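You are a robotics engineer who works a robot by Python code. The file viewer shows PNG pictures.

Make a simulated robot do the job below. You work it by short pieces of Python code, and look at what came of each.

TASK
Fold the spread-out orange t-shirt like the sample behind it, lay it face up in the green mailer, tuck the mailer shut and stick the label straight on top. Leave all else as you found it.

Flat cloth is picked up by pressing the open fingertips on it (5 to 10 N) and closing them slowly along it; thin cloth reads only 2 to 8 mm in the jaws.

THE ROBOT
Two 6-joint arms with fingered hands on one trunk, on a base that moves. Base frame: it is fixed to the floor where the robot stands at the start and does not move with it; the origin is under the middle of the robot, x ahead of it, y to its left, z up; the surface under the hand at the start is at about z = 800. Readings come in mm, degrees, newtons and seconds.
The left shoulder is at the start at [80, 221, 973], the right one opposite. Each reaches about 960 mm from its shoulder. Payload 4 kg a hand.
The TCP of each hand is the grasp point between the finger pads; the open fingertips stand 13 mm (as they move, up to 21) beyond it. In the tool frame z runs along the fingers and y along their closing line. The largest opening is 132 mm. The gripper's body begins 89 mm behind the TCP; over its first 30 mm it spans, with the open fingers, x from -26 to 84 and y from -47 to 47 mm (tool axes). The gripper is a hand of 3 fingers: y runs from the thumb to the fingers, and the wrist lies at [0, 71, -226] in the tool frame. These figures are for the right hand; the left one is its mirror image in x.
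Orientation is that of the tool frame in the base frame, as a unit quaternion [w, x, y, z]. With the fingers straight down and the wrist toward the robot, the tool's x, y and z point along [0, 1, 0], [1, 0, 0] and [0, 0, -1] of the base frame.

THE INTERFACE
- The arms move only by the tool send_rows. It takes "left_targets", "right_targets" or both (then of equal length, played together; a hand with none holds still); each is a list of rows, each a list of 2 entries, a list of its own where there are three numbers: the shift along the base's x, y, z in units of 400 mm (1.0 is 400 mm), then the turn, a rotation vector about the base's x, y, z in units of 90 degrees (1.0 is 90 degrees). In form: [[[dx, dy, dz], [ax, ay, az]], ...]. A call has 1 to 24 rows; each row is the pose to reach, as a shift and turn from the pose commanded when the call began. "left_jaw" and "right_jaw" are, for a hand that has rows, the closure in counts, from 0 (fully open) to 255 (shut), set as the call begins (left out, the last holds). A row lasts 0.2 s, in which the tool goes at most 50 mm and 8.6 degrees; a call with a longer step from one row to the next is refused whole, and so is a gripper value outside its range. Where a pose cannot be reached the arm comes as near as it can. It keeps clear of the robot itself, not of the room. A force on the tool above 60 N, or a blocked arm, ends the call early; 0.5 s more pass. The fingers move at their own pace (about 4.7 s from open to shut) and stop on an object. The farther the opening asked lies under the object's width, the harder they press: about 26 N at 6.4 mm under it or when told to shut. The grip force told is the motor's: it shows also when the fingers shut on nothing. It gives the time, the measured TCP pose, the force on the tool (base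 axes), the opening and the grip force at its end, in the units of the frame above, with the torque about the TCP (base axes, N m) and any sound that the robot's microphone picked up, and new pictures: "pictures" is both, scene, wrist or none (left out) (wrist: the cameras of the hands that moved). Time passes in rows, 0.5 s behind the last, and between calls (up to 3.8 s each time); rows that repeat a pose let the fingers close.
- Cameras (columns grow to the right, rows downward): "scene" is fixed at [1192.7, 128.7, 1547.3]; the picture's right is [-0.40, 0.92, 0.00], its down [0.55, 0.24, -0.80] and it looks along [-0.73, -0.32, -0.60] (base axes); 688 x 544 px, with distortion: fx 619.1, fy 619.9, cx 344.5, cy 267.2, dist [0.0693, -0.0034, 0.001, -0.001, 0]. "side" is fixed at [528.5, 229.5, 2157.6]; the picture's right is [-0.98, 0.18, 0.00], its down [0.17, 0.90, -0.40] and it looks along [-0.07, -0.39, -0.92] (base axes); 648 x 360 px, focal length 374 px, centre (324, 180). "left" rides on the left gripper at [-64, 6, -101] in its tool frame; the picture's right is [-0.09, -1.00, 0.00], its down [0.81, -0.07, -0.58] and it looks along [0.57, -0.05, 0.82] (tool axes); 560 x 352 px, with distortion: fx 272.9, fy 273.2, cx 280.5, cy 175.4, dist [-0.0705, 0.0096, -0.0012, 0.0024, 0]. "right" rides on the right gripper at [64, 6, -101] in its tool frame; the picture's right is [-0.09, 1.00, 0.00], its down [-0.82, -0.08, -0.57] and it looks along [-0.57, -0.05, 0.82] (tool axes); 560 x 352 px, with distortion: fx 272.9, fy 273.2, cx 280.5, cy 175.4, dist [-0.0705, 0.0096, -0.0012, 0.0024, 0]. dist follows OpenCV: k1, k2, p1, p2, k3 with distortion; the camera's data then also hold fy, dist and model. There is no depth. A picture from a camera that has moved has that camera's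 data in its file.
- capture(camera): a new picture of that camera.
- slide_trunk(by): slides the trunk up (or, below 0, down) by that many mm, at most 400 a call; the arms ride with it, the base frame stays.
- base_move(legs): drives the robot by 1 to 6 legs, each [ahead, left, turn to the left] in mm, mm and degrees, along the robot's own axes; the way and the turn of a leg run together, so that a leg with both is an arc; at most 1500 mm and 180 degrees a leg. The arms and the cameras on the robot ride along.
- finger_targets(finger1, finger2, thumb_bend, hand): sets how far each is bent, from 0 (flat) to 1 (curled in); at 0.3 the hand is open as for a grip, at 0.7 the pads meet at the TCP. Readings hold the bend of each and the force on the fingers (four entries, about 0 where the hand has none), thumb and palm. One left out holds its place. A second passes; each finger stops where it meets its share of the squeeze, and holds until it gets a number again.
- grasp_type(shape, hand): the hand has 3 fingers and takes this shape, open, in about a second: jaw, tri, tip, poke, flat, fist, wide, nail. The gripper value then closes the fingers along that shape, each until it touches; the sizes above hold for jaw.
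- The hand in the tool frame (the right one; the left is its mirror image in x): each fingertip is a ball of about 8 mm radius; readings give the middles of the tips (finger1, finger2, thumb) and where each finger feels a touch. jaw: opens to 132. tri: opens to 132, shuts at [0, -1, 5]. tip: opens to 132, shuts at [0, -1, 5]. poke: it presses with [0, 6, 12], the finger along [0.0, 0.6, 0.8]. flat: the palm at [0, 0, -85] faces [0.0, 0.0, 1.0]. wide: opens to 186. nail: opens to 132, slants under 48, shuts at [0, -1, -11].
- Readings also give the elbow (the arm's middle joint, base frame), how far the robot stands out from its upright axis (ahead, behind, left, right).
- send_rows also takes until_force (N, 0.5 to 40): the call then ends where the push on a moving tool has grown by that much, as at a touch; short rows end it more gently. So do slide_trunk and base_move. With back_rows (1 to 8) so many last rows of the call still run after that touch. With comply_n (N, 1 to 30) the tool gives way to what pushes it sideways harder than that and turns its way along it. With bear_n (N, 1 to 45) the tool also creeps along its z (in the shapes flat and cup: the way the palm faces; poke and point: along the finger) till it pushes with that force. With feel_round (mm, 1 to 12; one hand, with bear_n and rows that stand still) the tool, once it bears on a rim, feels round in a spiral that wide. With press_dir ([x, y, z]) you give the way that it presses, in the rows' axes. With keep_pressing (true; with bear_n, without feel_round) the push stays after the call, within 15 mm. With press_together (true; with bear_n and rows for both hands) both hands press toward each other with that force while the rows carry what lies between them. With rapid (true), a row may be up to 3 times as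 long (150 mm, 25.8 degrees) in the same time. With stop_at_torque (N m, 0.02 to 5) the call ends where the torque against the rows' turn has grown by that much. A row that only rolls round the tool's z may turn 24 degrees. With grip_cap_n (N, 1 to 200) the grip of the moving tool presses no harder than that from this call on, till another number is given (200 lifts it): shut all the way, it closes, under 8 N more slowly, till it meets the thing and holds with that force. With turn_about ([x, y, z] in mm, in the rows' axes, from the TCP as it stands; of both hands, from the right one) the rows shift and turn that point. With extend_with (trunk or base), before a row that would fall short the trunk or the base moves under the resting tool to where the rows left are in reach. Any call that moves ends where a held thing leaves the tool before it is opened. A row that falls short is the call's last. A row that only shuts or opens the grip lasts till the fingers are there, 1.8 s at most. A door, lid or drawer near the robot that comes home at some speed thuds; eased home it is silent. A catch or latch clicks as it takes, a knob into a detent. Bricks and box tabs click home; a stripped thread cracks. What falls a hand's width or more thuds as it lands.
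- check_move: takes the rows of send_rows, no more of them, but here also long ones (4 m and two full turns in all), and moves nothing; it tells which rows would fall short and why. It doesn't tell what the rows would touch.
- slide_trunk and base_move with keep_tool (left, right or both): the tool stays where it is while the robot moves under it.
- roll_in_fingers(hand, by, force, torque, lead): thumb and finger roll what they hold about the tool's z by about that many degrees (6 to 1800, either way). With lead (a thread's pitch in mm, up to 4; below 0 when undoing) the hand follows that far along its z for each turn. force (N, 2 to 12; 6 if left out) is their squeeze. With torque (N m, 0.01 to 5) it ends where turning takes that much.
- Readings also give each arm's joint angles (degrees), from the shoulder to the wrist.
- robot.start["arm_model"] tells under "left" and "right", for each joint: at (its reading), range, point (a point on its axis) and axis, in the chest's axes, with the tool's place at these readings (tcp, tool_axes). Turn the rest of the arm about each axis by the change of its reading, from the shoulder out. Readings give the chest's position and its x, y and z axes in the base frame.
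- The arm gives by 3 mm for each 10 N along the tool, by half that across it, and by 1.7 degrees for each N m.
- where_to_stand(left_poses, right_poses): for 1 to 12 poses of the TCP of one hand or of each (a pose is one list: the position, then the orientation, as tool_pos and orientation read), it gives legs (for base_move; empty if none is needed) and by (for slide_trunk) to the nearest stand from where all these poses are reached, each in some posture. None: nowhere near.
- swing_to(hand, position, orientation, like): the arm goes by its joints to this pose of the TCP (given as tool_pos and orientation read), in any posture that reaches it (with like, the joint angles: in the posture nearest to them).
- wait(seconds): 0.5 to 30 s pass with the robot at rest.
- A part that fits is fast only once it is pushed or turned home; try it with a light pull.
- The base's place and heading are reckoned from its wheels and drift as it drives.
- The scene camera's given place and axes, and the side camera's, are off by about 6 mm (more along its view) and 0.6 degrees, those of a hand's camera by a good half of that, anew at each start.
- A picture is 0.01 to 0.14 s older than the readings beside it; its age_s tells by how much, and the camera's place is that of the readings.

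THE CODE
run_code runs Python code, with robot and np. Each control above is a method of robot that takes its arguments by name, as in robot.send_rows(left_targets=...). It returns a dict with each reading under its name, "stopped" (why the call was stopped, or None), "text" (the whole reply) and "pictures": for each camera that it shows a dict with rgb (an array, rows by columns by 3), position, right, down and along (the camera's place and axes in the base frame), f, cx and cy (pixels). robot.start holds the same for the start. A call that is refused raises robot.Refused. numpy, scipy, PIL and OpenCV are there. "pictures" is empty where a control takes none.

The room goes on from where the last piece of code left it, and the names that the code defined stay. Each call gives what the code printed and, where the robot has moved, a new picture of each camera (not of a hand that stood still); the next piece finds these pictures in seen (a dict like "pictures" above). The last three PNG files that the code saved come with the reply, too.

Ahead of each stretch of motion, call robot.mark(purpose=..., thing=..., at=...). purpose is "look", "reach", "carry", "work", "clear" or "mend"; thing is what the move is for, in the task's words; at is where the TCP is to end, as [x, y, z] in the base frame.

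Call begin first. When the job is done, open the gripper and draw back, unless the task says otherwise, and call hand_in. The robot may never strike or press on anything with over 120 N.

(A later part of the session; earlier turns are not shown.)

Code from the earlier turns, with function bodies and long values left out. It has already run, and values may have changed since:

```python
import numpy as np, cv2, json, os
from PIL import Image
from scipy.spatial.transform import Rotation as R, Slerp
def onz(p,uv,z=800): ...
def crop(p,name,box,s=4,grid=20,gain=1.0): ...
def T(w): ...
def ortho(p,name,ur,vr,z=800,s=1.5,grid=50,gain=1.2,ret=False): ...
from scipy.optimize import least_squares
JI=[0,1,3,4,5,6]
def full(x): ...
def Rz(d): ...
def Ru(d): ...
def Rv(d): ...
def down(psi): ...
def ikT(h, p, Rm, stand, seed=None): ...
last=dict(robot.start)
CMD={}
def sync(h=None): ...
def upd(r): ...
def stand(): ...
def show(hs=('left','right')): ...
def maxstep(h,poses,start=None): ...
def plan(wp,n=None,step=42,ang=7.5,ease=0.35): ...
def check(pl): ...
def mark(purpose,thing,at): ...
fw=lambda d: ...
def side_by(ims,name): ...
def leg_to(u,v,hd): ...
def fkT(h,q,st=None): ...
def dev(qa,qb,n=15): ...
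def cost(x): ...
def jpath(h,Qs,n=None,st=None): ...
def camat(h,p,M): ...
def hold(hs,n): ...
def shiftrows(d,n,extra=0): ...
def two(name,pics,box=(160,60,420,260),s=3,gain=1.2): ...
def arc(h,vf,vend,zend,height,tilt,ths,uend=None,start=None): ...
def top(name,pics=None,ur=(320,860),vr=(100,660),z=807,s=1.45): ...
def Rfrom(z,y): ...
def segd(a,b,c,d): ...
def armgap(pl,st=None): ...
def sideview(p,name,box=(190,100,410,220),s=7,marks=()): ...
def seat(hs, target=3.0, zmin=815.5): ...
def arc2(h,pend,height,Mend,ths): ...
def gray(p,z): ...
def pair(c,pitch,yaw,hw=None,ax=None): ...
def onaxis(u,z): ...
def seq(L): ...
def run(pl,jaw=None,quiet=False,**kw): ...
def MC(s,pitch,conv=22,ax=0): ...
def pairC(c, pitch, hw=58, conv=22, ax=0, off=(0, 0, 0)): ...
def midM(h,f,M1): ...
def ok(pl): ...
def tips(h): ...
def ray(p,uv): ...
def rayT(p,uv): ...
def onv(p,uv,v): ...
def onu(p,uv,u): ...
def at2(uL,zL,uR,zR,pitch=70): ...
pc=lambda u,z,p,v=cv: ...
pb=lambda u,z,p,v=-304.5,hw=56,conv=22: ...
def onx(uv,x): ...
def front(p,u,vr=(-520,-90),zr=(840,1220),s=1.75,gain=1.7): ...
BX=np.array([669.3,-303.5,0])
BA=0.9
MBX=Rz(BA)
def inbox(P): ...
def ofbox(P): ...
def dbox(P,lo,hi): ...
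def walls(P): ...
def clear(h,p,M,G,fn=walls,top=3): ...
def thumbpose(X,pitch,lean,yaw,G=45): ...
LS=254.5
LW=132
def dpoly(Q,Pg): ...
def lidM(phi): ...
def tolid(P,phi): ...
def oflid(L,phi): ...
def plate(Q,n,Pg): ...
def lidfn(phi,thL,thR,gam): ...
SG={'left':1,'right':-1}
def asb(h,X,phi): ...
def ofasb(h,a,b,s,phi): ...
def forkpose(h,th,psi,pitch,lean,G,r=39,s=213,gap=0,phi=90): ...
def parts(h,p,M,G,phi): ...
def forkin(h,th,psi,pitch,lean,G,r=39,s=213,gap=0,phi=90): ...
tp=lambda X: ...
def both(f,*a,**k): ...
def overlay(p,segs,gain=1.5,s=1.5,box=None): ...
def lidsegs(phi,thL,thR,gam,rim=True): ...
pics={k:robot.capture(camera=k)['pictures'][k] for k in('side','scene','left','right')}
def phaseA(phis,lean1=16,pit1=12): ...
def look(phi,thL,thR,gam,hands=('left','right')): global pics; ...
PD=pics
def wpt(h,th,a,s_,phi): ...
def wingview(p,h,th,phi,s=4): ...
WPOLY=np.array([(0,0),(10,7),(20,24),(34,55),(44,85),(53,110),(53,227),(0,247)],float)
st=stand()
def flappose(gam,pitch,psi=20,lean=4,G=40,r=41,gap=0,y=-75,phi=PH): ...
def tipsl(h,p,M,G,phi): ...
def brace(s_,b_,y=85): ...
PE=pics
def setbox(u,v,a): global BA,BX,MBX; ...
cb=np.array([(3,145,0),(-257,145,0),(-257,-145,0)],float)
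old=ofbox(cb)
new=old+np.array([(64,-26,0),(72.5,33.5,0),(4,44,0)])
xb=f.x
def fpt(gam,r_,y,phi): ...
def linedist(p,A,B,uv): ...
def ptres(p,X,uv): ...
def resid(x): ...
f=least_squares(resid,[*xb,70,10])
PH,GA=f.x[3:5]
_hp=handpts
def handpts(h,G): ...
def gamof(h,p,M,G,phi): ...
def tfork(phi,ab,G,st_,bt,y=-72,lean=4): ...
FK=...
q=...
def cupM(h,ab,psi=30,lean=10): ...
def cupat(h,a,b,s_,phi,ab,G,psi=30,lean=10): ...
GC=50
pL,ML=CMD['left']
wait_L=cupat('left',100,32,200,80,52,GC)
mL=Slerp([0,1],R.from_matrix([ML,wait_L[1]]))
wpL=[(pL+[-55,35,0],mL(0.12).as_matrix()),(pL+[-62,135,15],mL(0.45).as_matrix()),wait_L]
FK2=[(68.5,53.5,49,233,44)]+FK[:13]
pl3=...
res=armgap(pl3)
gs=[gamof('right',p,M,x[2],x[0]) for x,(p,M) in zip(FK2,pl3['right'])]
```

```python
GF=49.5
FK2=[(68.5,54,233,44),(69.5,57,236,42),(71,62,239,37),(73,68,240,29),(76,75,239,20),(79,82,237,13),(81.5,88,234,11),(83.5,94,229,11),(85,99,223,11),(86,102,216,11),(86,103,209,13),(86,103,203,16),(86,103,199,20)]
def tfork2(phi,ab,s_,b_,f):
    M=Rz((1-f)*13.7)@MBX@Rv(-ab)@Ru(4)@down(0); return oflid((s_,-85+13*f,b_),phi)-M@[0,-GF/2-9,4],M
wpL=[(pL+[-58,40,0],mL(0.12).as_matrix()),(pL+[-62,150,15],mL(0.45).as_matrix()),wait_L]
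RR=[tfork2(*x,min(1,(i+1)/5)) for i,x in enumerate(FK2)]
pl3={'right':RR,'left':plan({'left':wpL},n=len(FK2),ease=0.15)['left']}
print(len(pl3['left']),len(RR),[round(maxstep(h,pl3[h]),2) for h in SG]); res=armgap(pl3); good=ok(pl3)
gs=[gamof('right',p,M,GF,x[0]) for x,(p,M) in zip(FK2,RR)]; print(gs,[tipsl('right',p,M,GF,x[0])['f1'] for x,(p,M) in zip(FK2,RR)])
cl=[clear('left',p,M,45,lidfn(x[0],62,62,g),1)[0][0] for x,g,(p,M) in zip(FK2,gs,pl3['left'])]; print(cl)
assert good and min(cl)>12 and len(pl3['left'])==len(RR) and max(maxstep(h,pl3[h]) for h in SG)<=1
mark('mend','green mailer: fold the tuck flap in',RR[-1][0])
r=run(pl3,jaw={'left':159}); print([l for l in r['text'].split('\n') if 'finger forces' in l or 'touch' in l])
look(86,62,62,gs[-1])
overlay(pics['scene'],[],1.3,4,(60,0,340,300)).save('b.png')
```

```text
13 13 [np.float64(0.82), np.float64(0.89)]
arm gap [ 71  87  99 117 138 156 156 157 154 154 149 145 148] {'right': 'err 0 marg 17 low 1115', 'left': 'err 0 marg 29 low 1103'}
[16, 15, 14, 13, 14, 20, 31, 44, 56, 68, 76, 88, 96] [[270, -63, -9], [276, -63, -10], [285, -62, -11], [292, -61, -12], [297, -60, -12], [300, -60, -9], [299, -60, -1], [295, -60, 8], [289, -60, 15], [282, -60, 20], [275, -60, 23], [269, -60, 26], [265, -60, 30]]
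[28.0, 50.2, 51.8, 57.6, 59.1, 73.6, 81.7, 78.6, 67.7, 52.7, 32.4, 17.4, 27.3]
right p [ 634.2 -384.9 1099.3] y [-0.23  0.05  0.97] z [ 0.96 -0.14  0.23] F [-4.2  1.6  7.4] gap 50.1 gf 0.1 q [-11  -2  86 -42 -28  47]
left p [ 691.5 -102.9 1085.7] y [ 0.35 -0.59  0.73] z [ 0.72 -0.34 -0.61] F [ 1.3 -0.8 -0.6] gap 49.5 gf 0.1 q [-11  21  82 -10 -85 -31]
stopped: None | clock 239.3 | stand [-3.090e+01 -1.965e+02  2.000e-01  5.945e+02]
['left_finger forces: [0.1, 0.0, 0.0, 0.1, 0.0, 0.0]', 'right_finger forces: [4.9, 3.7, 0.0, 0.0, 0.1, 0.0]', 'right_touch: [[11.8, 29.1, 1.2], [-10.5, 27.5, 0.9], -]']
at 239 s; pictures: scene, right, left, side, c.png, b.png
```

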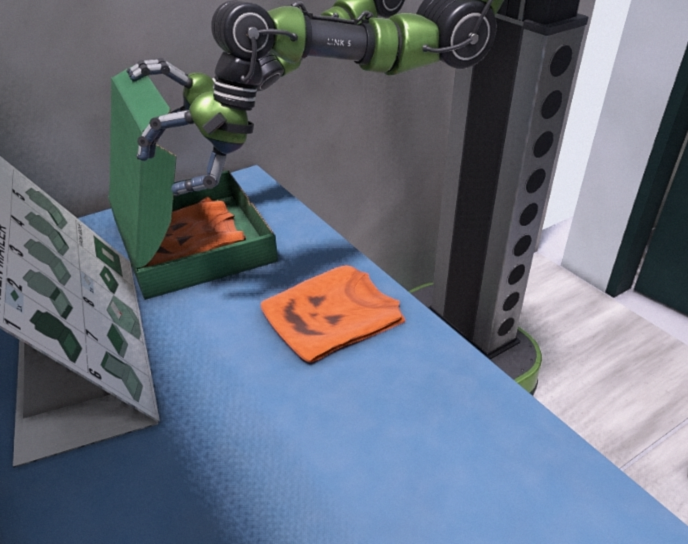

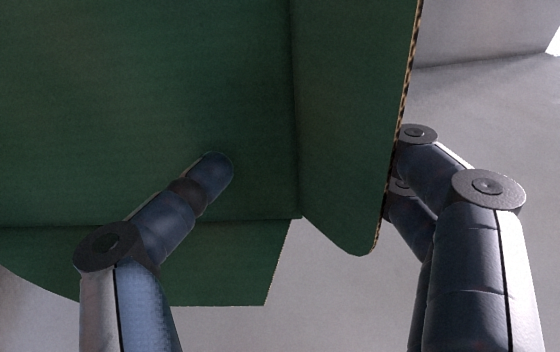

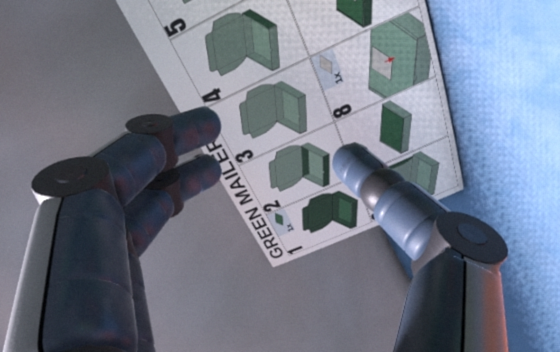

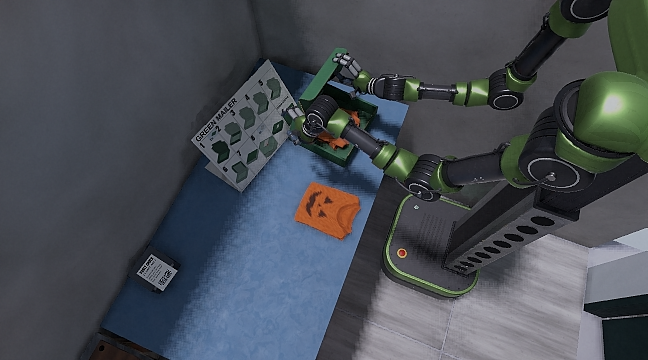

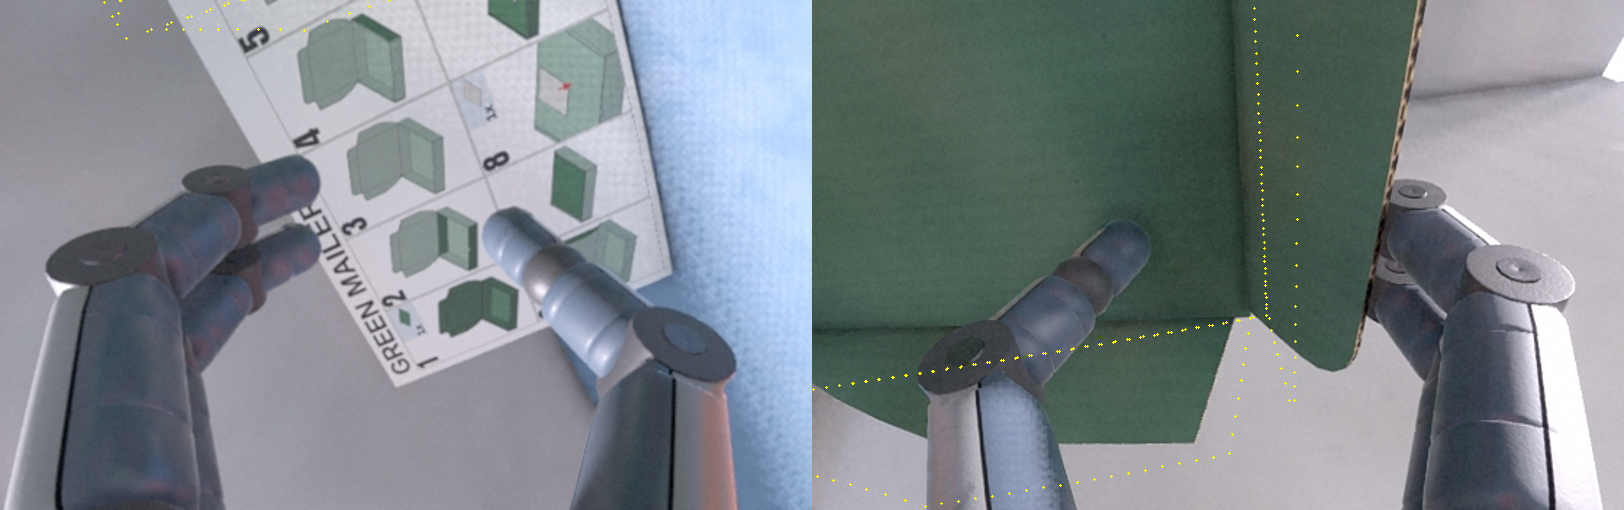

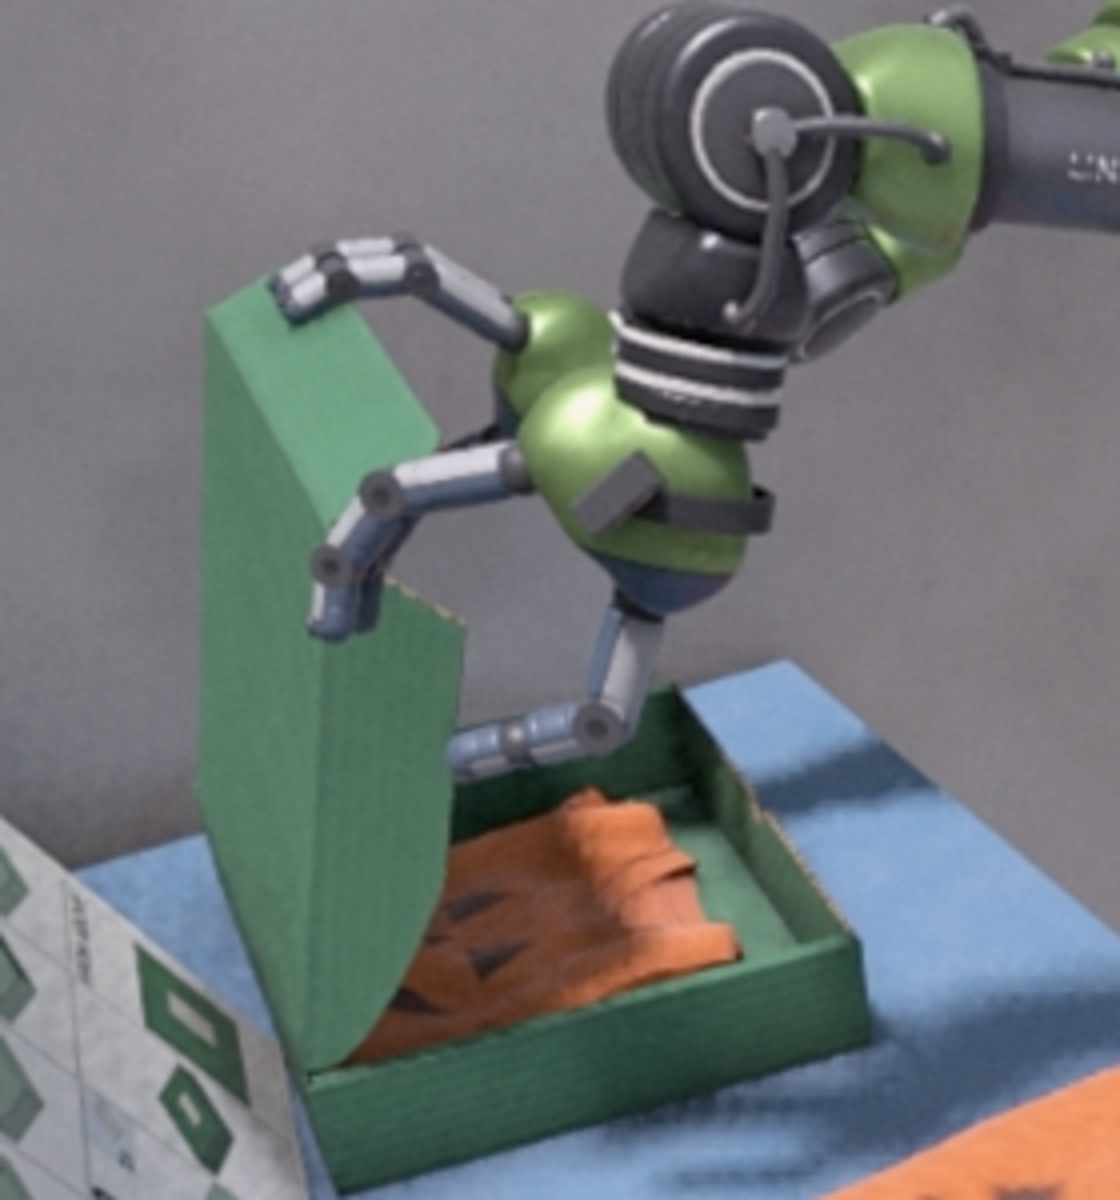

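```python
PG=pics
side_by([ortho(p['scene'],None,(380,880),(-540,-40),801,1.5,50,1.4,True) for p in(PE,PG)],'b.png')
side_by([ortho(p['side'],None,(380,1000),(-560,120),801,1.1,50,1.7,True) for p in(PE,PG)],'a.png')
side_by([overlay(p['scene'],[],1.3,2.6,(0,140,300,480)) for p in(PE,PG)],'c.png')
g0=cv2.cvtColor(PE['scene']['rgb'],cv2.COLOR_RGB2GRAY); g1=cv2.cvtColor(PG['scene']['rgb'],cv2.COLOR_RGB2GRAY)
for nm,(x,y) in(('far',(112,270)),('mid',(85,290)),('near',(120,375)),('top',(20,235)),('top near',(50,335))):
    tpl=g0[y-14:y+14,x-14:x+14]; m=cv2.matchTemplate(g1[y-24:y+24,max(0,x-24):x+24],tpl,cv2.TM_CCOEFF_NORMED); j,i=np.unravel_index(m.argmax(),m.shape); print(nm,i-(x-14-max(0,x-24)),j-10,round(float(m.max()),2))
```

```text
far -2 1 0.91
mid -2 1 0.95
near -1 0 0.99
top -2 1 0.96
top near 0 1 1.0
at 239 s; pictures: b.png, a.png, c.png
```

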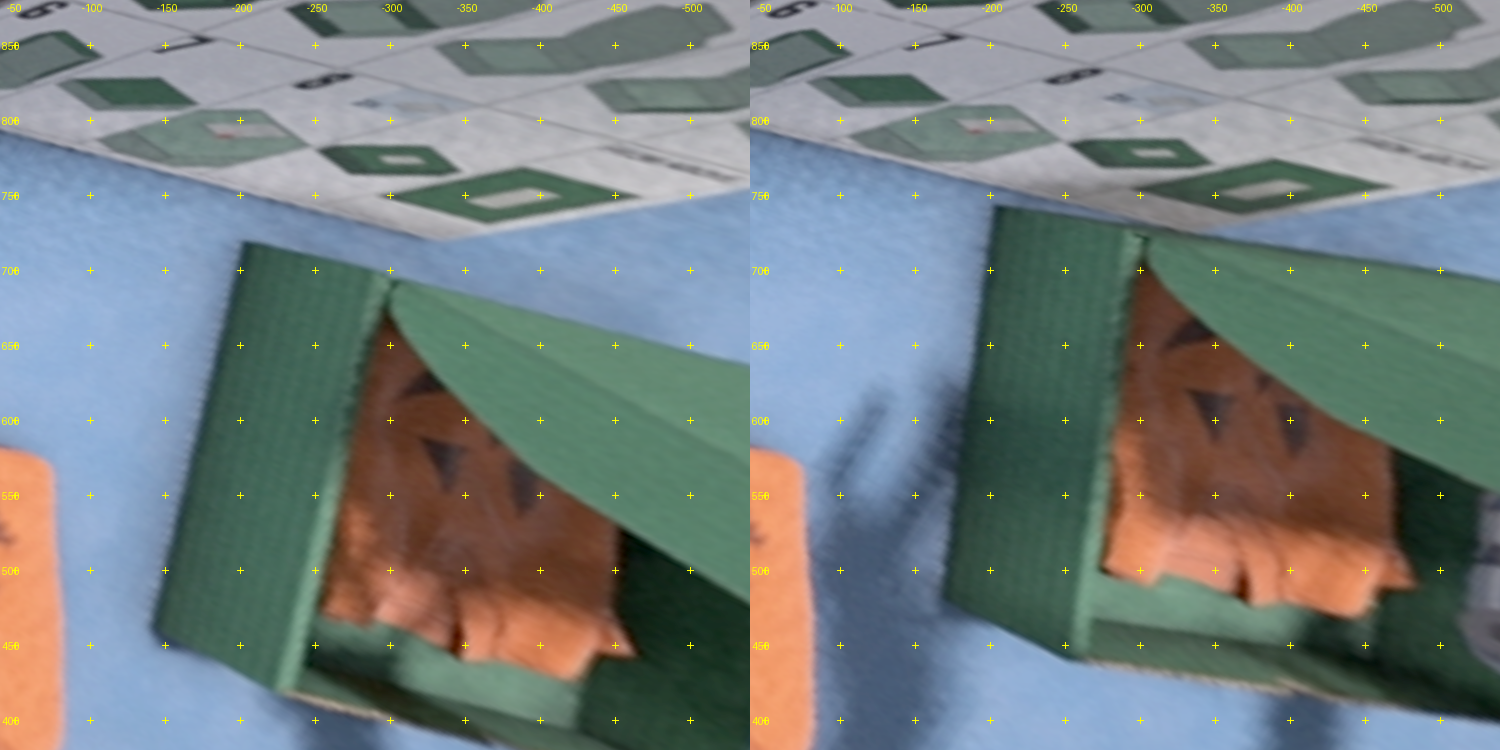

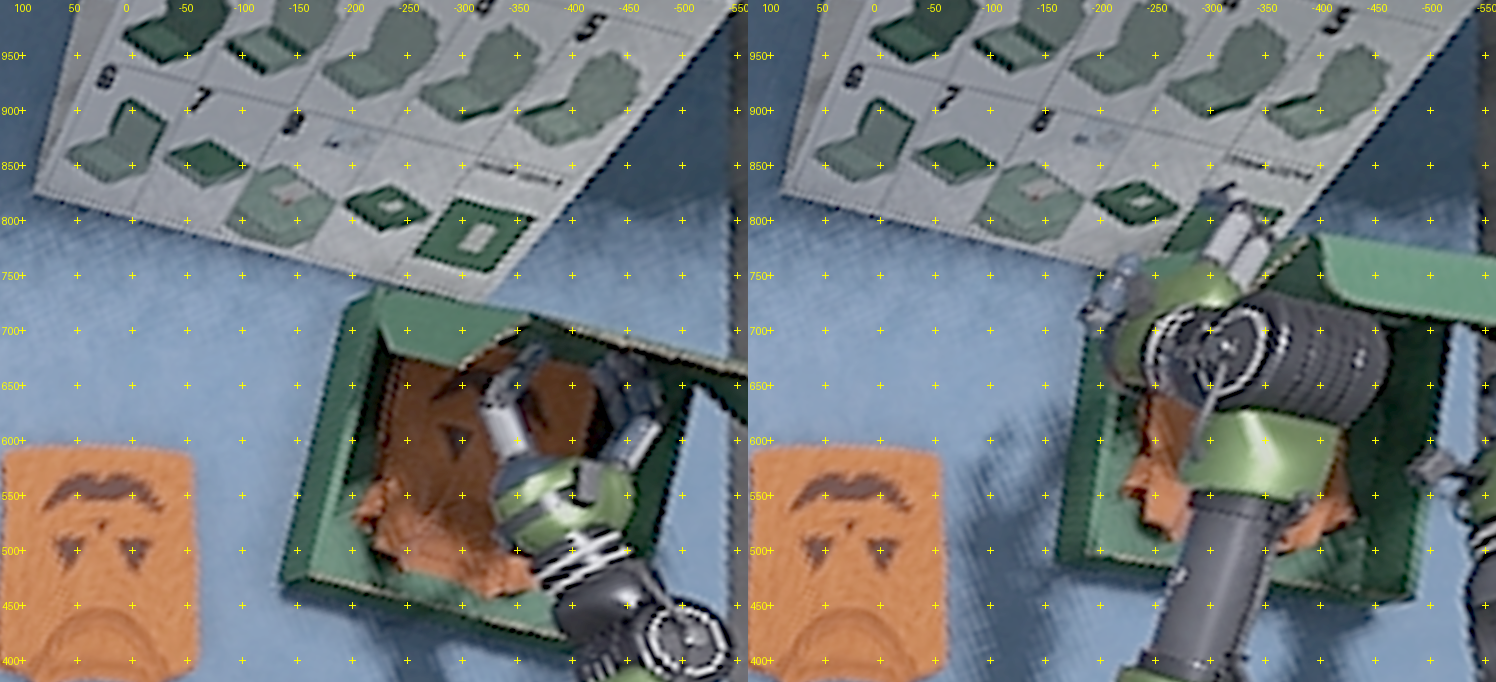

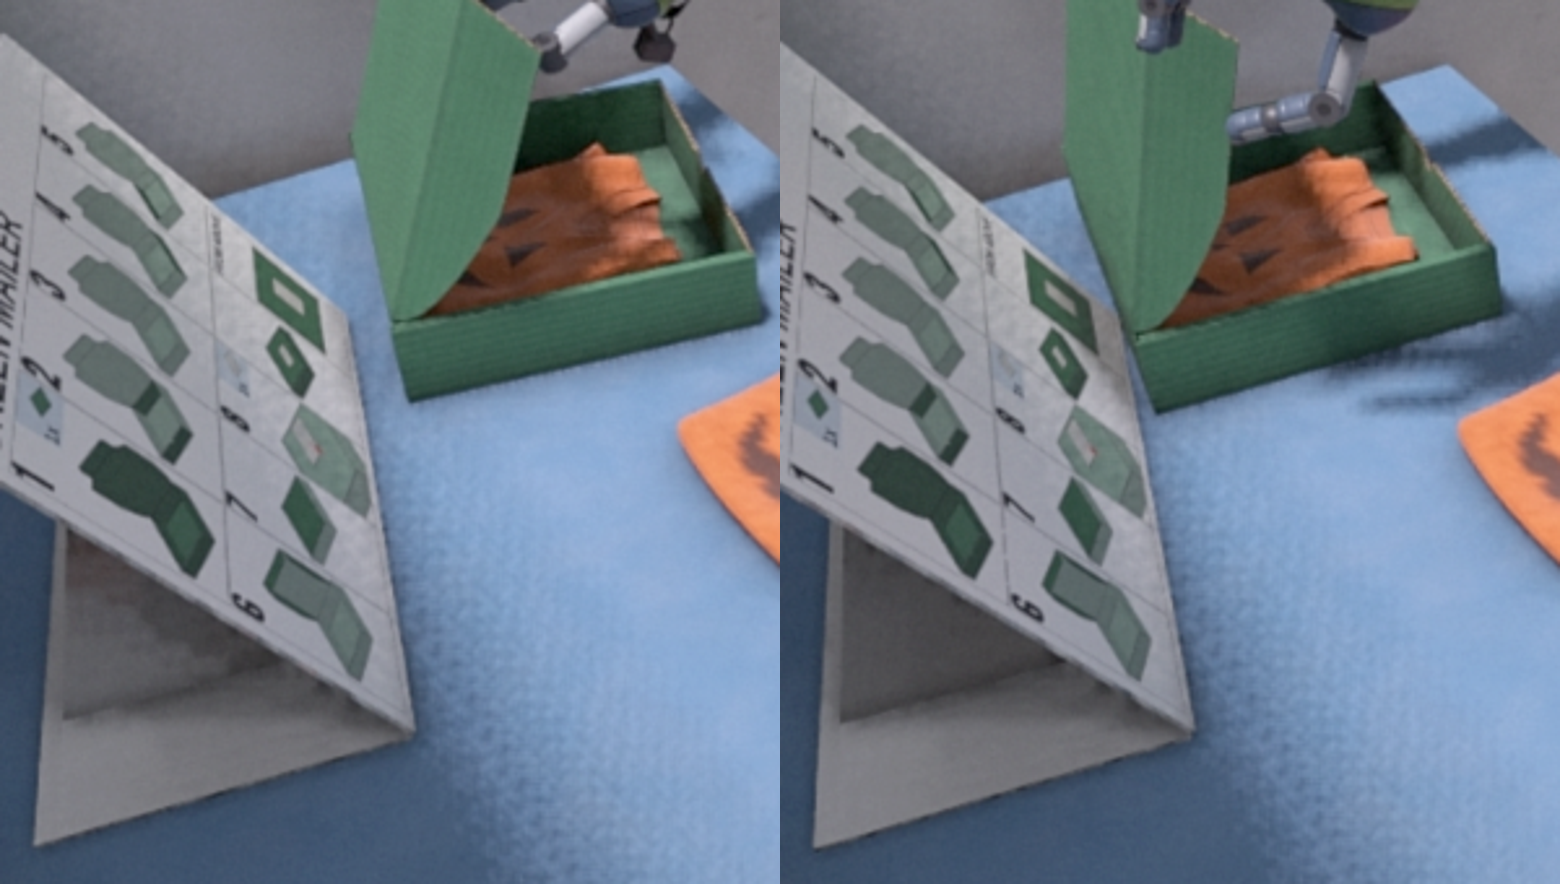

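```python
crop(PG['right'],'c.png',(150,150,450,340),4.8,20,1.8)
newc={}
for nm,a,b,z in(('BL',(195.3,288.5),(145.3,298),801),('FL',(314,243.5),(277.5,260),801),('FRtop',(246.5,162.5),(229,171.5),865)):
    d=T(onz(PG['scene'],b,z))-T(onz(PD['scene'],a,z)); newc[nm]=d; print(nm,d.round(0))
setbox(665.5,-303.5,0.9); old=ofbox(cb); new=old+np.array([newc[k] for k in('BL','FL','FRtop')])
f=least_squares(lambda x:((cb@Rz(x[2]).T+[x[0],x[1],0])-new)[:,:2].ravel(),[700,-320,-12]); print(f.x.round(1),f.fun.round(1)); xb=f.x
def resid(x):
    setbox(*x[:3]); phi,gam=x[3:5]; o=[(x[0]-xb[0])/2,(x[1]-xb[1])/2,(x[2]-xb[2])*3]
    for cam,X,uv in(('right',oflid((LS,-LW,0),phi),(303,217.5)),('right',wpt('right',63,53,227,phi),(264.5,304.5))):
        o+=list(ptres(PG[cam],X,uv))
    for uv in((418,0),(398,120),(377,235)): o.append(linedist(PG['right'],fpt(gam,56,-100,phi),fpt(gam,56,100,phi),uv))
    for uv in((290,20),(296,150)): o.append(linedist(PG['right'],fpt(gam,0,-100,phi),fpt(gam,0,100,phi),uv))
    o.append(linedist(PG['right'],oflid((0,-LW,0),phi),oflid((LS,-LW,0),phi),(20,227)))
    return o
f=least_squares(resid,[*xb,75,70]); print(f.x.round(1),np.round(f.fun,1)); resid(f.x); PH,GA=f.x[3:5]
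sync(); print(tipsl('right',*CMD['right'],50,PH),clear('right',*CMD['right'],50,lidfn(PH,62,62,GA)),gamof('right',*CMD['right'],50,PH))
overlay(PG['right'],lidsegs(PH,62,62,GA),s=2).save('a.png')
```

```text
BL [ 87. -26.   0.]
FL [92.  7. -0.]
FRtop [53. 17.  0.]
[ 735.2 -327.4   -7. ] [ 2.4  1.1 -0.7  3.1 -1.8 -4.2]
[ 730.8 -330.7   -7.4   76.1   53.5] [-2.2 -1.7 -1.1  0.6  0.1 -1.3  1.   0.4 -2.5  0.6  0.2 -0.8  1.6  1.4
 -0.4]
{'f2': [280, -78, 26], 'f1': [279, -54, 25], 'th': [212, -67, 27]} [(-9.7, 'flap', 'f1d'), (17.1, 'lid', 'td'), (58.7, 'Rwing', 'f2d')] 68
at 239 s; pictures: c.png, a.png
```

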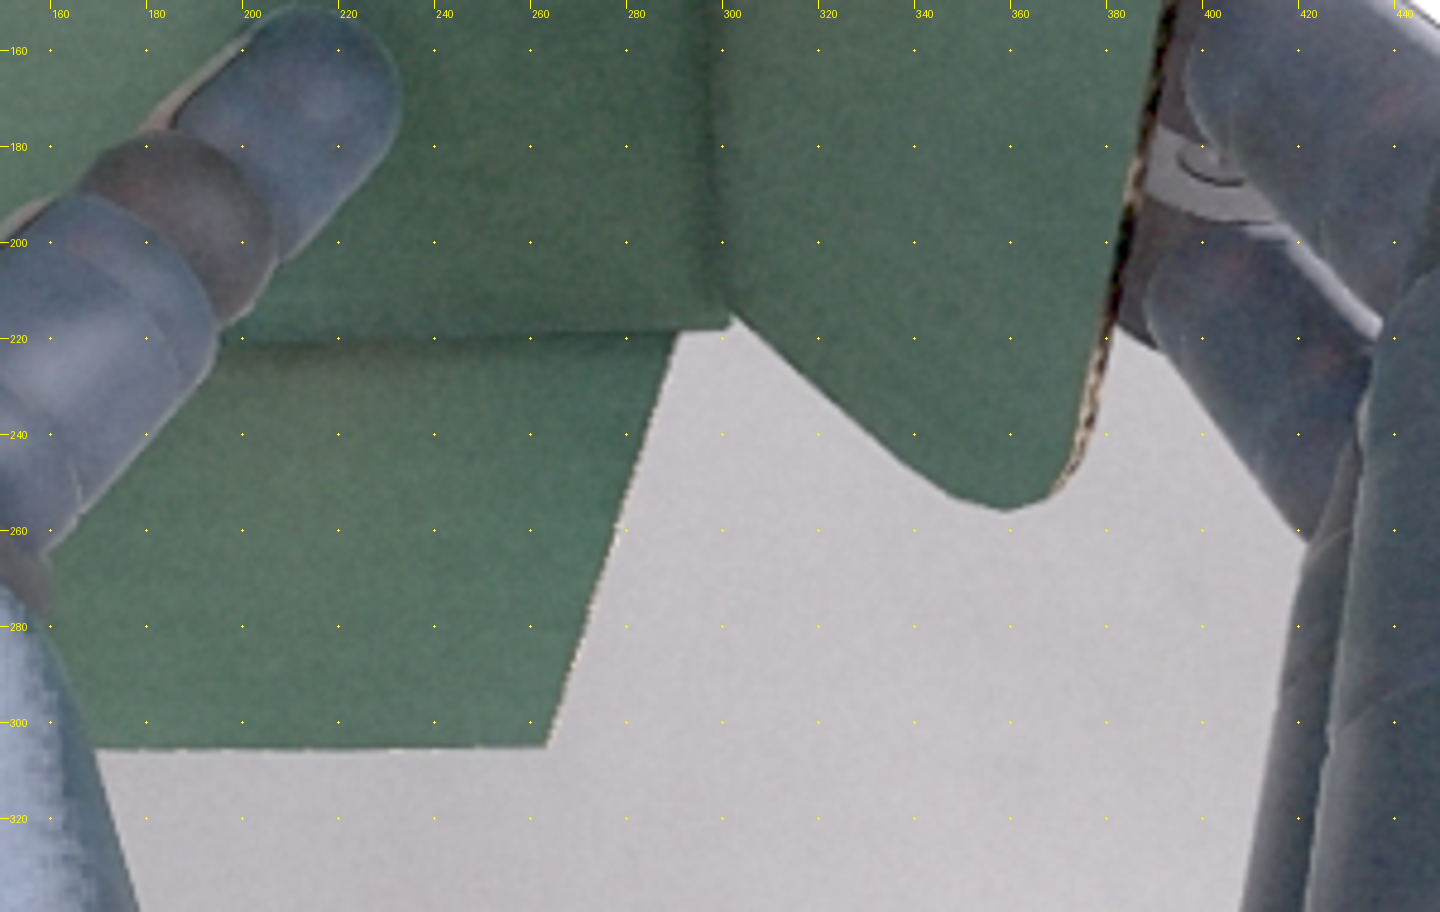

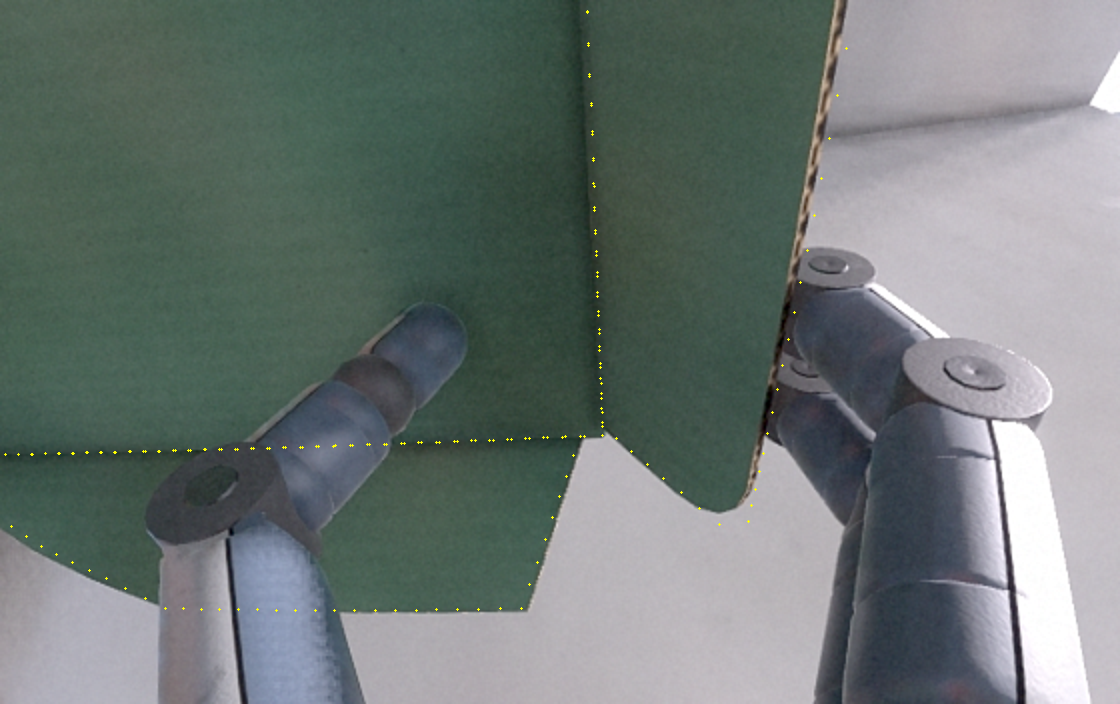

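```python
LM=lidM(PH); d=LM@np.array([-38,0,5.])
print(d.round(1),tips('right').round(1).tolist())
pl4={'right':[(CMD['right'][0]+d*f,CMD['right'][1]) for f in(0.12,0.3,0.5,0.7,0.87,1.0,1.0)]}
assert ok(pl4)
mark('work','green mailer: crease the tuck flap',pl4['right'][-1][0])
r=run(pl4); print([l for l in r['text'].split('\n') if 'finger forces' in l or 'touch' in l])
look(80,62,62,115,hands=('right',))
overlay(pics['scene'],[],1.3,4,(60,0,340,320)).save('b.png')
```

```text
[  4.2  -0.5 -38.1] [[634.0, -371.5, 1132.1], [628.7, -396.1, 1132.9], [645.1, -387.6, 1066.8]]
right p [ 639.2 -384.5 1061.6] y [-0.23  0.05  0.97] z [ 0.96 -0.14  0.24] F [-4.7  2.2  7.7] gap 50.1 gf 0.1 q [-11   0  76 -53 -23  59]
stopped: None | clock 241.1 | stand [-3.080e+01 -1.963e+02  2.000e-01  5.945e+02]
['left_finger forces: [0.1, 0.0, 0.0, 0.0, 0.0, 0.0]', 'right_finger forces: [3.5, 2.6, 0.0, 0.0, 0.1, 0.2]', 'right_touch: [[11.3, 29.5, 8.6], [-10.9, 28.3, 9.3], -]']
at 241 s; pictures: scene, right, side, c.png, b.png
```

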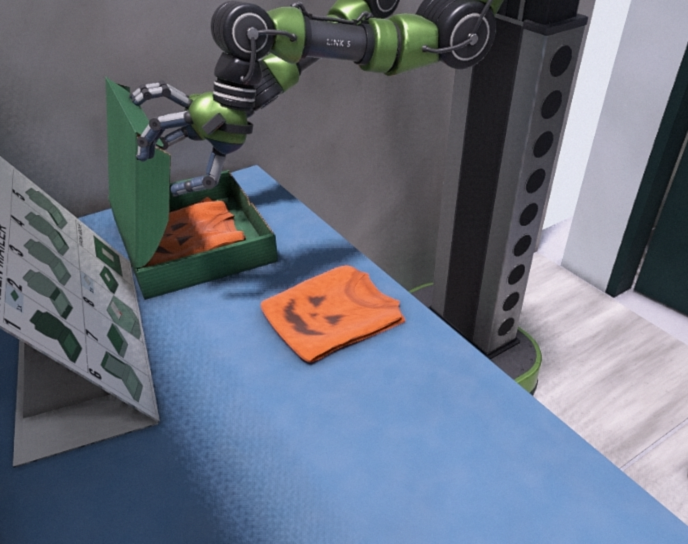

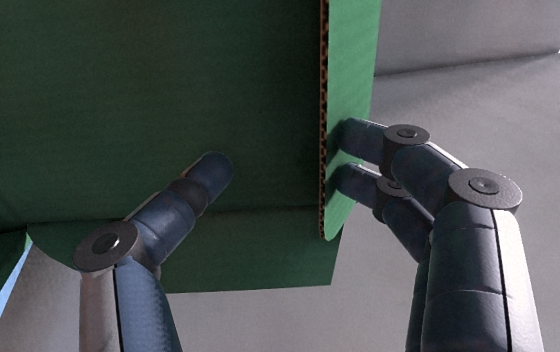

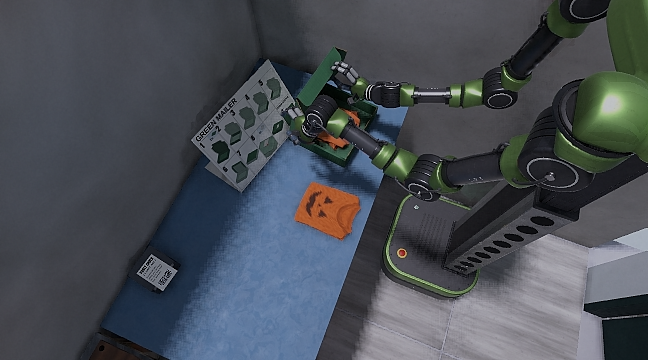

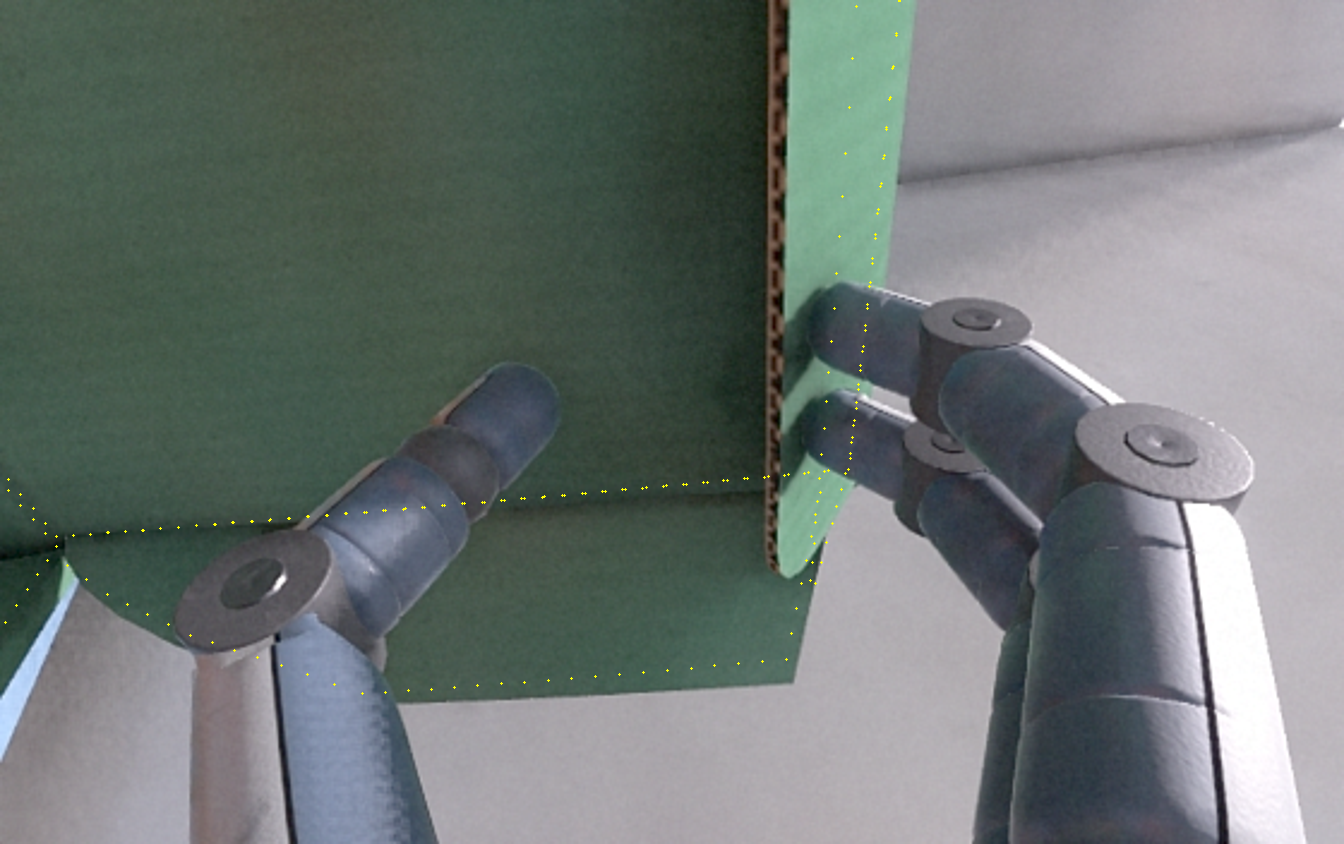

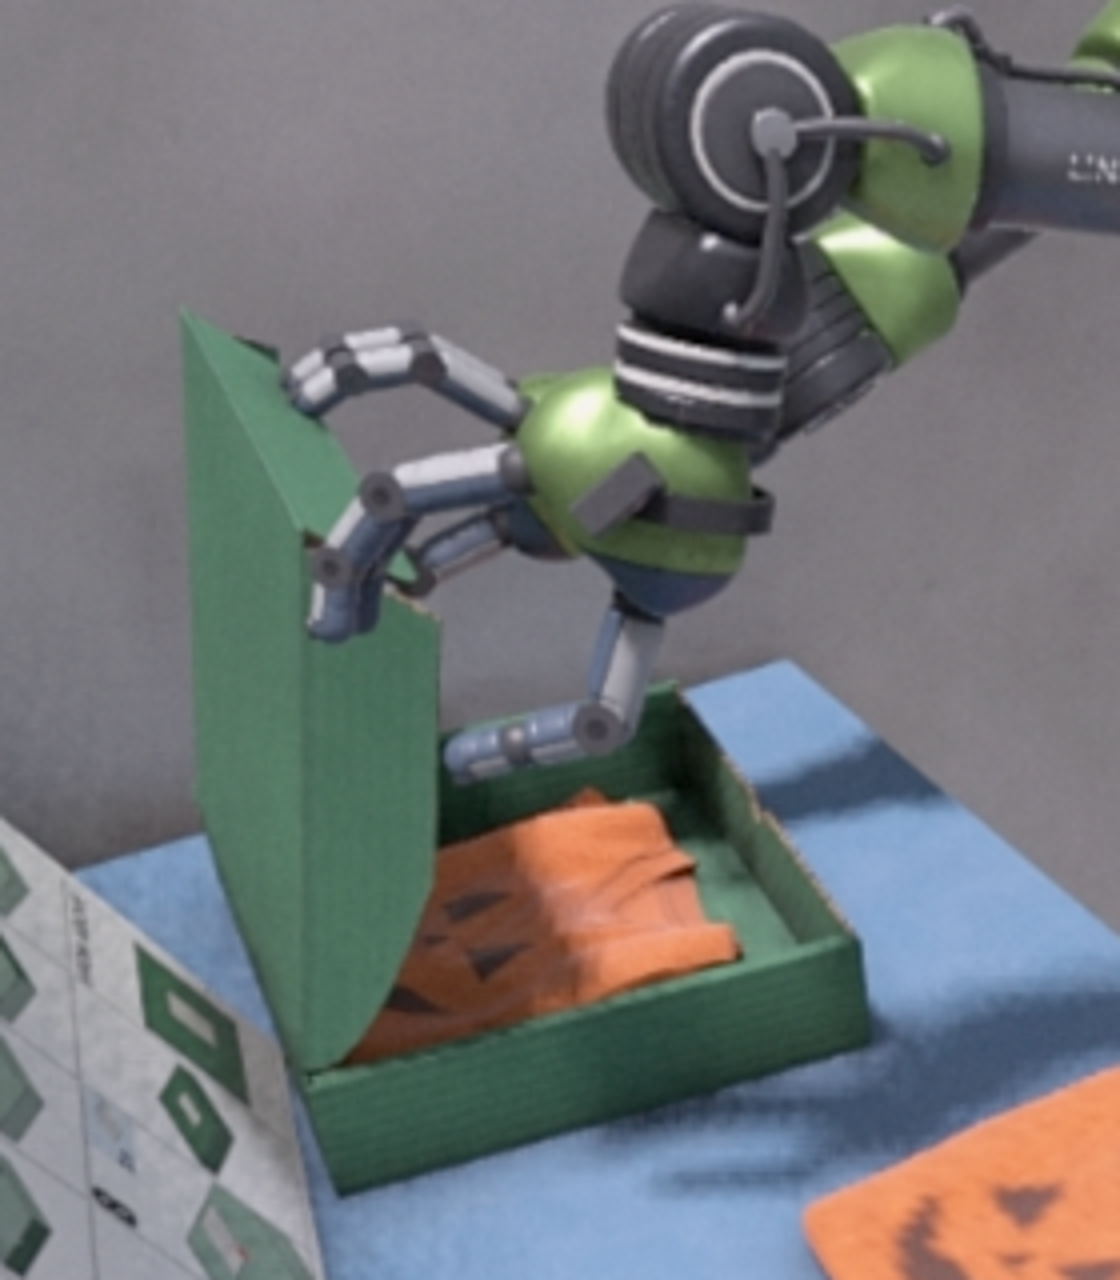

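```python
def handpts(h,G):
    P_,R_,N_=_hp(h,G); sx=1 if h=='right' else -1
    return np.vstack([P_,[-38*sx,-5,-115],[-38*sx,0,-140]]),np.r_[np.maximum(R_,9.3),16,16],N_+['plate','plate']
setbox(730.8,-332.5,-7.4); sync(); PH=80; GC=49.5
def cup(h,th,phi,ab,s_,lean,psi=38,gap=0,gam=60,fgap=0):
    # thumb on the wing at angle th, fingers just touching the back of the lid
    M=cupM(h,ab,psi,lean); t=np.radians(th); Pt,Rr_,N=handpts(h,GC); fi=[i for i,n in enumerate(N) if n[0]=='f']
    b=10.
    while b<60:
        r_=(b+12.5*np.cos(t))/np.sin(t); a=r_*np.cos(t)+12.5*np.sin(t)+gap
        p=ofasb(h,a,b,s_,phi)-M@[0,-GC/2-9,4]
        p_in=ofasb(h,min(a,8),b,s_,phi)-M@[0,-GC/2-9,4]
        d=lidfn(phi,0,0,gam)(p_in+Pt[fi]@M.T)
        if (np.minimum(d['lid'],d['flap'])-Rr_[fi]).min()<=fgap: break
        b+=0.5
    return p,M
q={h:np.array(last[h+'_joint angles'],float) for h in SG}; q['right']=full([0,15,95,0,-90,-30])
for th,phi,ab,s_,lean,gap,fg in((62,80,50,255,0,16,6),(62,80,50,200,0,10,6),(105,80,50,200,2,0,2),(105,65,50,200,4,0,0),(105,45,48,203,6,0,0),(105,30,46,208,8,0,0),(105,20,45,212,8,0,0)):
    for h in('right','left'):
        p,M=cup(h,th,phi,ab,s_,lean,gap=gap,fgap=fg) if s_<250 else (cup(h,th,phi,ab,200,lean,gap=gap,fgap=fg)[0]+lidM(phi)@[s_-200,0,0],cupM(h,ab,38,lean))
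        q[h],e,m,pts=ikT(h,p,M,stand(),q[h])
        if h=='right': print(th,phi,parts(h,p,M,GC,phi),clear(h,p,M,GC,lidfn(phi,th,th,60),4))
        print('    ',h[0],q[h][JI].round().astype(int),'e%.0f m%.0f'%(e,m),'wr',pts[5].round().astype(int))
```

```text
62 80 {'f2': [4, -36, 293], 'f1': [-15, -25, 283], 'th': [35, 10, 255]} [(19.1, 'Rwing', 'td'), (25.4, 'flap', 'f1d'), (26.6, 'lid', 'f1d'), (58.2, 'room', 'plate')]
     r [  0  20  93 -26 -99 -27] e0 m16 wr [ 542 -412 1328]
     l [-24  32  74 -27 -96 -16] e0 m19 wr [ 568 -207 1328]
62 80 {'f2': [-2, -36, 238], 'f1': [-21, -25, 228], 'th': [29, 10, 200]} [(-2.5, 'Rwing', 'td'), (-0.3, 'flap', 'f1m'), (-0.3, 'lid', 'f1m'), (62.9, 'room', 'plate')]
     r [ -1  20  84 -25 -91 -22] e0 m24 wr [ 552 -407 1273]
     l [-25  33  63 -27 -88 -11] e0 m27 wr [ 577 -215 1273]
105 80 {'f2': [-21, -36, 239], 'f1': [-40, -24, 230], 'th': [10, 10, 200]} [(-1.4, 'flap', 'body'), (-0.3, 'Rwing', 'td'), (-0.1, 'lid', 'f1m'), (77.8, 'room', 'plate')]
     r [ -2  20  84 -24 -91 -22] e0 m24 wr [ 552 -396 1275]
     l [-26  33  62 -26 -87 -12] e0 m28 wr [ 574 -225 1275]
105 65 {'f2': [-24, -33, 226], 'f1': [-43, -19, 221], 'th': [7, 21, 200]} [(-0.3, 'Rwing', 'td'), (-0.0, 'lid', 'f1m'), (1.1, 'flap', 'f1m'), (84.2, 'room', 'plate')]
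     r [ -3  10  94 -23 -91 -23] e0 m24 wr [ 491 -393 1253]
     l [-27  23  76 -24 -90 -12] e0 m25 wr [ 515 -213 1253]
105 45 {'f2': [-27, -28, 208], 'f1': [-46, -13, 210], 'th': [4, 32, 203]} [(-0.3, 'Rwing', 'td'), (-0.1, 'lid', 'f1d'), (6.8, 'flap', 'tp'), (90.5, 'room', 'plate')]
     r [ -4   1  98 -21 -87 -22] e0 m28 wr [ 435 -391 1207]
     l [-29  14  82 -23 -88 -11] e0 m27 wr [ 460 -200 1207]
105 30 {'f2': [-27, -26, 197], 'f1': [-46, -13, 203], 'th': [4, 33, 208]} [(-0.3, 'Rwing', 'td'), (-0.2, 'lid', 'f1d'), (11.4, 'flap', 'tp'), (69.1, 'Rw', 'td')]
     r [ -3  -3  95 -19 -82 -22] e0 m33 wr [ 411 -396 1167]
     l [-29  10  80 -21 -83 -11] e0 m32 wr [ 438 -189 1167]
105 20 {'f2': [-27, -25, 190], 'f1': [-45, -12, 198], 'th': [5, 31, 212]} [(-0.5, 'lid', 'f1d'), (-0.3, 'Rwing', 'td'), (12.5, 'flap', 'td'), (36.6, 'Rw', 'td')]
     r [ -3  -4  91 -19 -78 -20] e0 m37 wr [ 401 -396 1136]
     l [-29   9  76 -20 -80  -9] e0 m35 wr [ 428 -187 1136]
at 241 s; pictures: none, as the robot has not moved
```

```python
GC=55
def cup(h,th,phi,ab,lean,s_=210,b=29,gap=0,gam=60,fgap=0,psi=None):
    t=np.radians(th); Pt,Rr_,N=handpts(h,GC); fi=[i for i,n in enumerate(N) if n[0]=='f']
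    r_=(b+12.5*np.cos(t))/np.sin(t); a=r_*np.cos(t)+12.5*np.sin(t)+gap
    if psi is None:
        psi=10.
        while psi<70:
            M=cupM(h,ab,psi,lean); p=ofasb(h,min(a,8),b,s_,phi)-M@[0,-GC/2-9,4]; d=lidfn(phi,0,0,gam)(p+Pt[fi]@M.T)
            if (np.minimum(d['lid'],d['flap'])-Rr_[fi]).min()<=fgap: break
            psi+=0.5
    M=cupM(h,ab,psi,lean); cup.psi=psi
    return ofasb(h,a,b,s_,phi)-M@[0,-GC/2-9,4],M
q={h:np.array(last[h+'_joint angles'],float) for h in SG}; q['right']=full([0,15,95,0,-90,-30])
for th,phi,ab,lean,gap,fg in((62,80,40,2,9,2),(105,80,40,4,0,1),(105,65,41,6,0,0),(105,45,43,8,0,0),(105,30,44,8,0,0),(105,20,45,8,0,0)):
    for h in('right','left'):
        p,M=cup(h,th,phi,ab,lean,gap=gap,fgap=fg)
        q[h],e,m,pts=ikT(h,p,M,stand(),q[h])
        if h=='right': print(th,phi,cup.psi,parts(h,p,M,GC,phi),clear(h,p,M,GC,lidfn(phi,th,th,60),5))
        print('    ',h[0],q[h][JI].round().astype(int),'e%.0f m%.0f'%(e,m),'wr',pts[5].round().astype(int))
```

```text
62 80 32.0 {'f2': [11, -29, 244], 'f1': [-10, -18, 238], 'th': [39, 29, 210]} [(2.0, 'lid', 'f1d'), (2.9, 'flap', 'f1d'), (4.6, 'Rwing', 'td'), (46.4, 'room', 'plate'), (196.6, 'Rw', 'td')]
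     r [   2   24   83  -19 -103  -26] e0 m12 wr [ 572 -435 1305]
     l [-22  36  62 -19 -98 -15] e0 m17 wr [ 604 -193 1305]
105 80 33.0 {'f2': [-24, -28, 244], 'f1': [-44, -16, 239], 'th': [5, 29, 210]} [(-0.3, 'Rwing', 'td'), (0.8, 'lid', 'f1d'), (1.4, 'flap', 'f1d'), (76.2, 'room', 'plate'), (185.1, 'Lwing', 'cam')]
     r [  -1   24   83  -18 -104  -25] e0 m11 wr [ 574 -408 1306]
     l [-24  37  61 -18 -98 -14] e0 m17 wr [ 598 -220 1306]
105 65 42.5 {'f2': [-35, -29, 230], 'f1': [-52, -13, 227], 'th': [5, 29, 210]} [(-0.4, 'lid', 'f1m'), (-0.3, 'Rwing', 'td'), (1.2, 'flap', 'f1m'), (86.5, 'room', 'plate'), (171.3, 'Rw', 'td')]
     r [  -3   13   93  -22 -100  -31] e0 m15 wr [ 511 -394 1276]
     l [-27  26  74 -23 -97 -21] e0 m18 wr [ 534 -217 1276]
105 45 46.0 {'f2': [-38, -30, 213], 'f1': [-55, -13, 216], 'th': [5, 29, 210]} [(-0.3, 'Rwing', 'td'), (-0.2, 'lid', 'f1d'), (10.9, 'flap', 'f1m'), (92.8, 'room', 'plate'), (121.2, 'Rw', 'td')]
     r [ -4   2  98 -23 -91 -31] e0 m24 wr [ 444 -389 1220]
     l [-29  15  82 -24 -91 -21] e0 m24 wr [ 468 -205 1220]
105 30 46.5 {'f2': [-39, -28, 199], 'f1': [-55, -12, 206], 'th': [5, 29, 210]} [(-0.5, 'lid', 'f1d'), (-0.3, 'Rwing', 'td'), (12.3, 'flap', 'tp'), (73.1, 'Rw', 'td'), (91.2, 'front', 'td')]
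     r [ -5  -3  95 -24 -83 -27] e0 m32 wr [ 413 -384 1170]
     l [-30  11  79 -25 -85 -16] e0 m30 wr [ 436 -201 1170]
105 20 45.0 {'f2': [-37, -27, 189], 'f1': [-54, -13, 199], 'th': [5, 29, 210]} [(-0.3, 'Rwing', 'td'), (-0.3, 'lid', 'f1d'), (12.8, 'flap', 'tp'), (37.8, 'Rw', 'td'), (56.4, 'front', 'td')]
     r [ -5  -4  91 -24 -77 -23] e0 m38 wr [ 399 -384 1134]
     l [-31  10  75 -25 -79 -12] e0 m36 wr [ 424 -198 1134]
at 241 s; pictures: none, as the robot has not moved
```

```python
show()
```

```text
left p [ 691.5 -102.8 1085.7] y [ 0.35 -0.59  0.73] z [ 0.72 -0.34 -0.61] F [ 1.2 -1.  -0.5] gap 49.5 gf 0.0 q [-11  21  82 -10 -85 -31]
right p [ 639.2 -384.5 1061.6] y [-0.23  0.05  0.97] z [ 0.96 -0.14  0.24] F [-4.7  2.2  7.7] gap 50.1 gf 0.1 q [-11   0  76 -53 -23  59]
stopped: None | clock 241.1 | stand [-3.080e+01 -1.963e+02  2.000e-01  5.945e+02]
at 241 s; pictures: none, as the robot has not moved
```

```python
print(WPOLY,GC)
look(80,62,62,124)
side_by([Image.fromarray(pics['scene']['rgb']),Image.fromarray(pics['side']['rgb'])],'a.png')
```

```text
[[  0.   0.]
 [ 10.   7.]
 [ 20.  24.]
 [ 34.  55.]
 [ 44.  85.]
 [ 53. 110.]
 [ 53. 227.]
 [  0. 247.]] 55
at 241 s; pictures: c.png, b.png, a.png
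```

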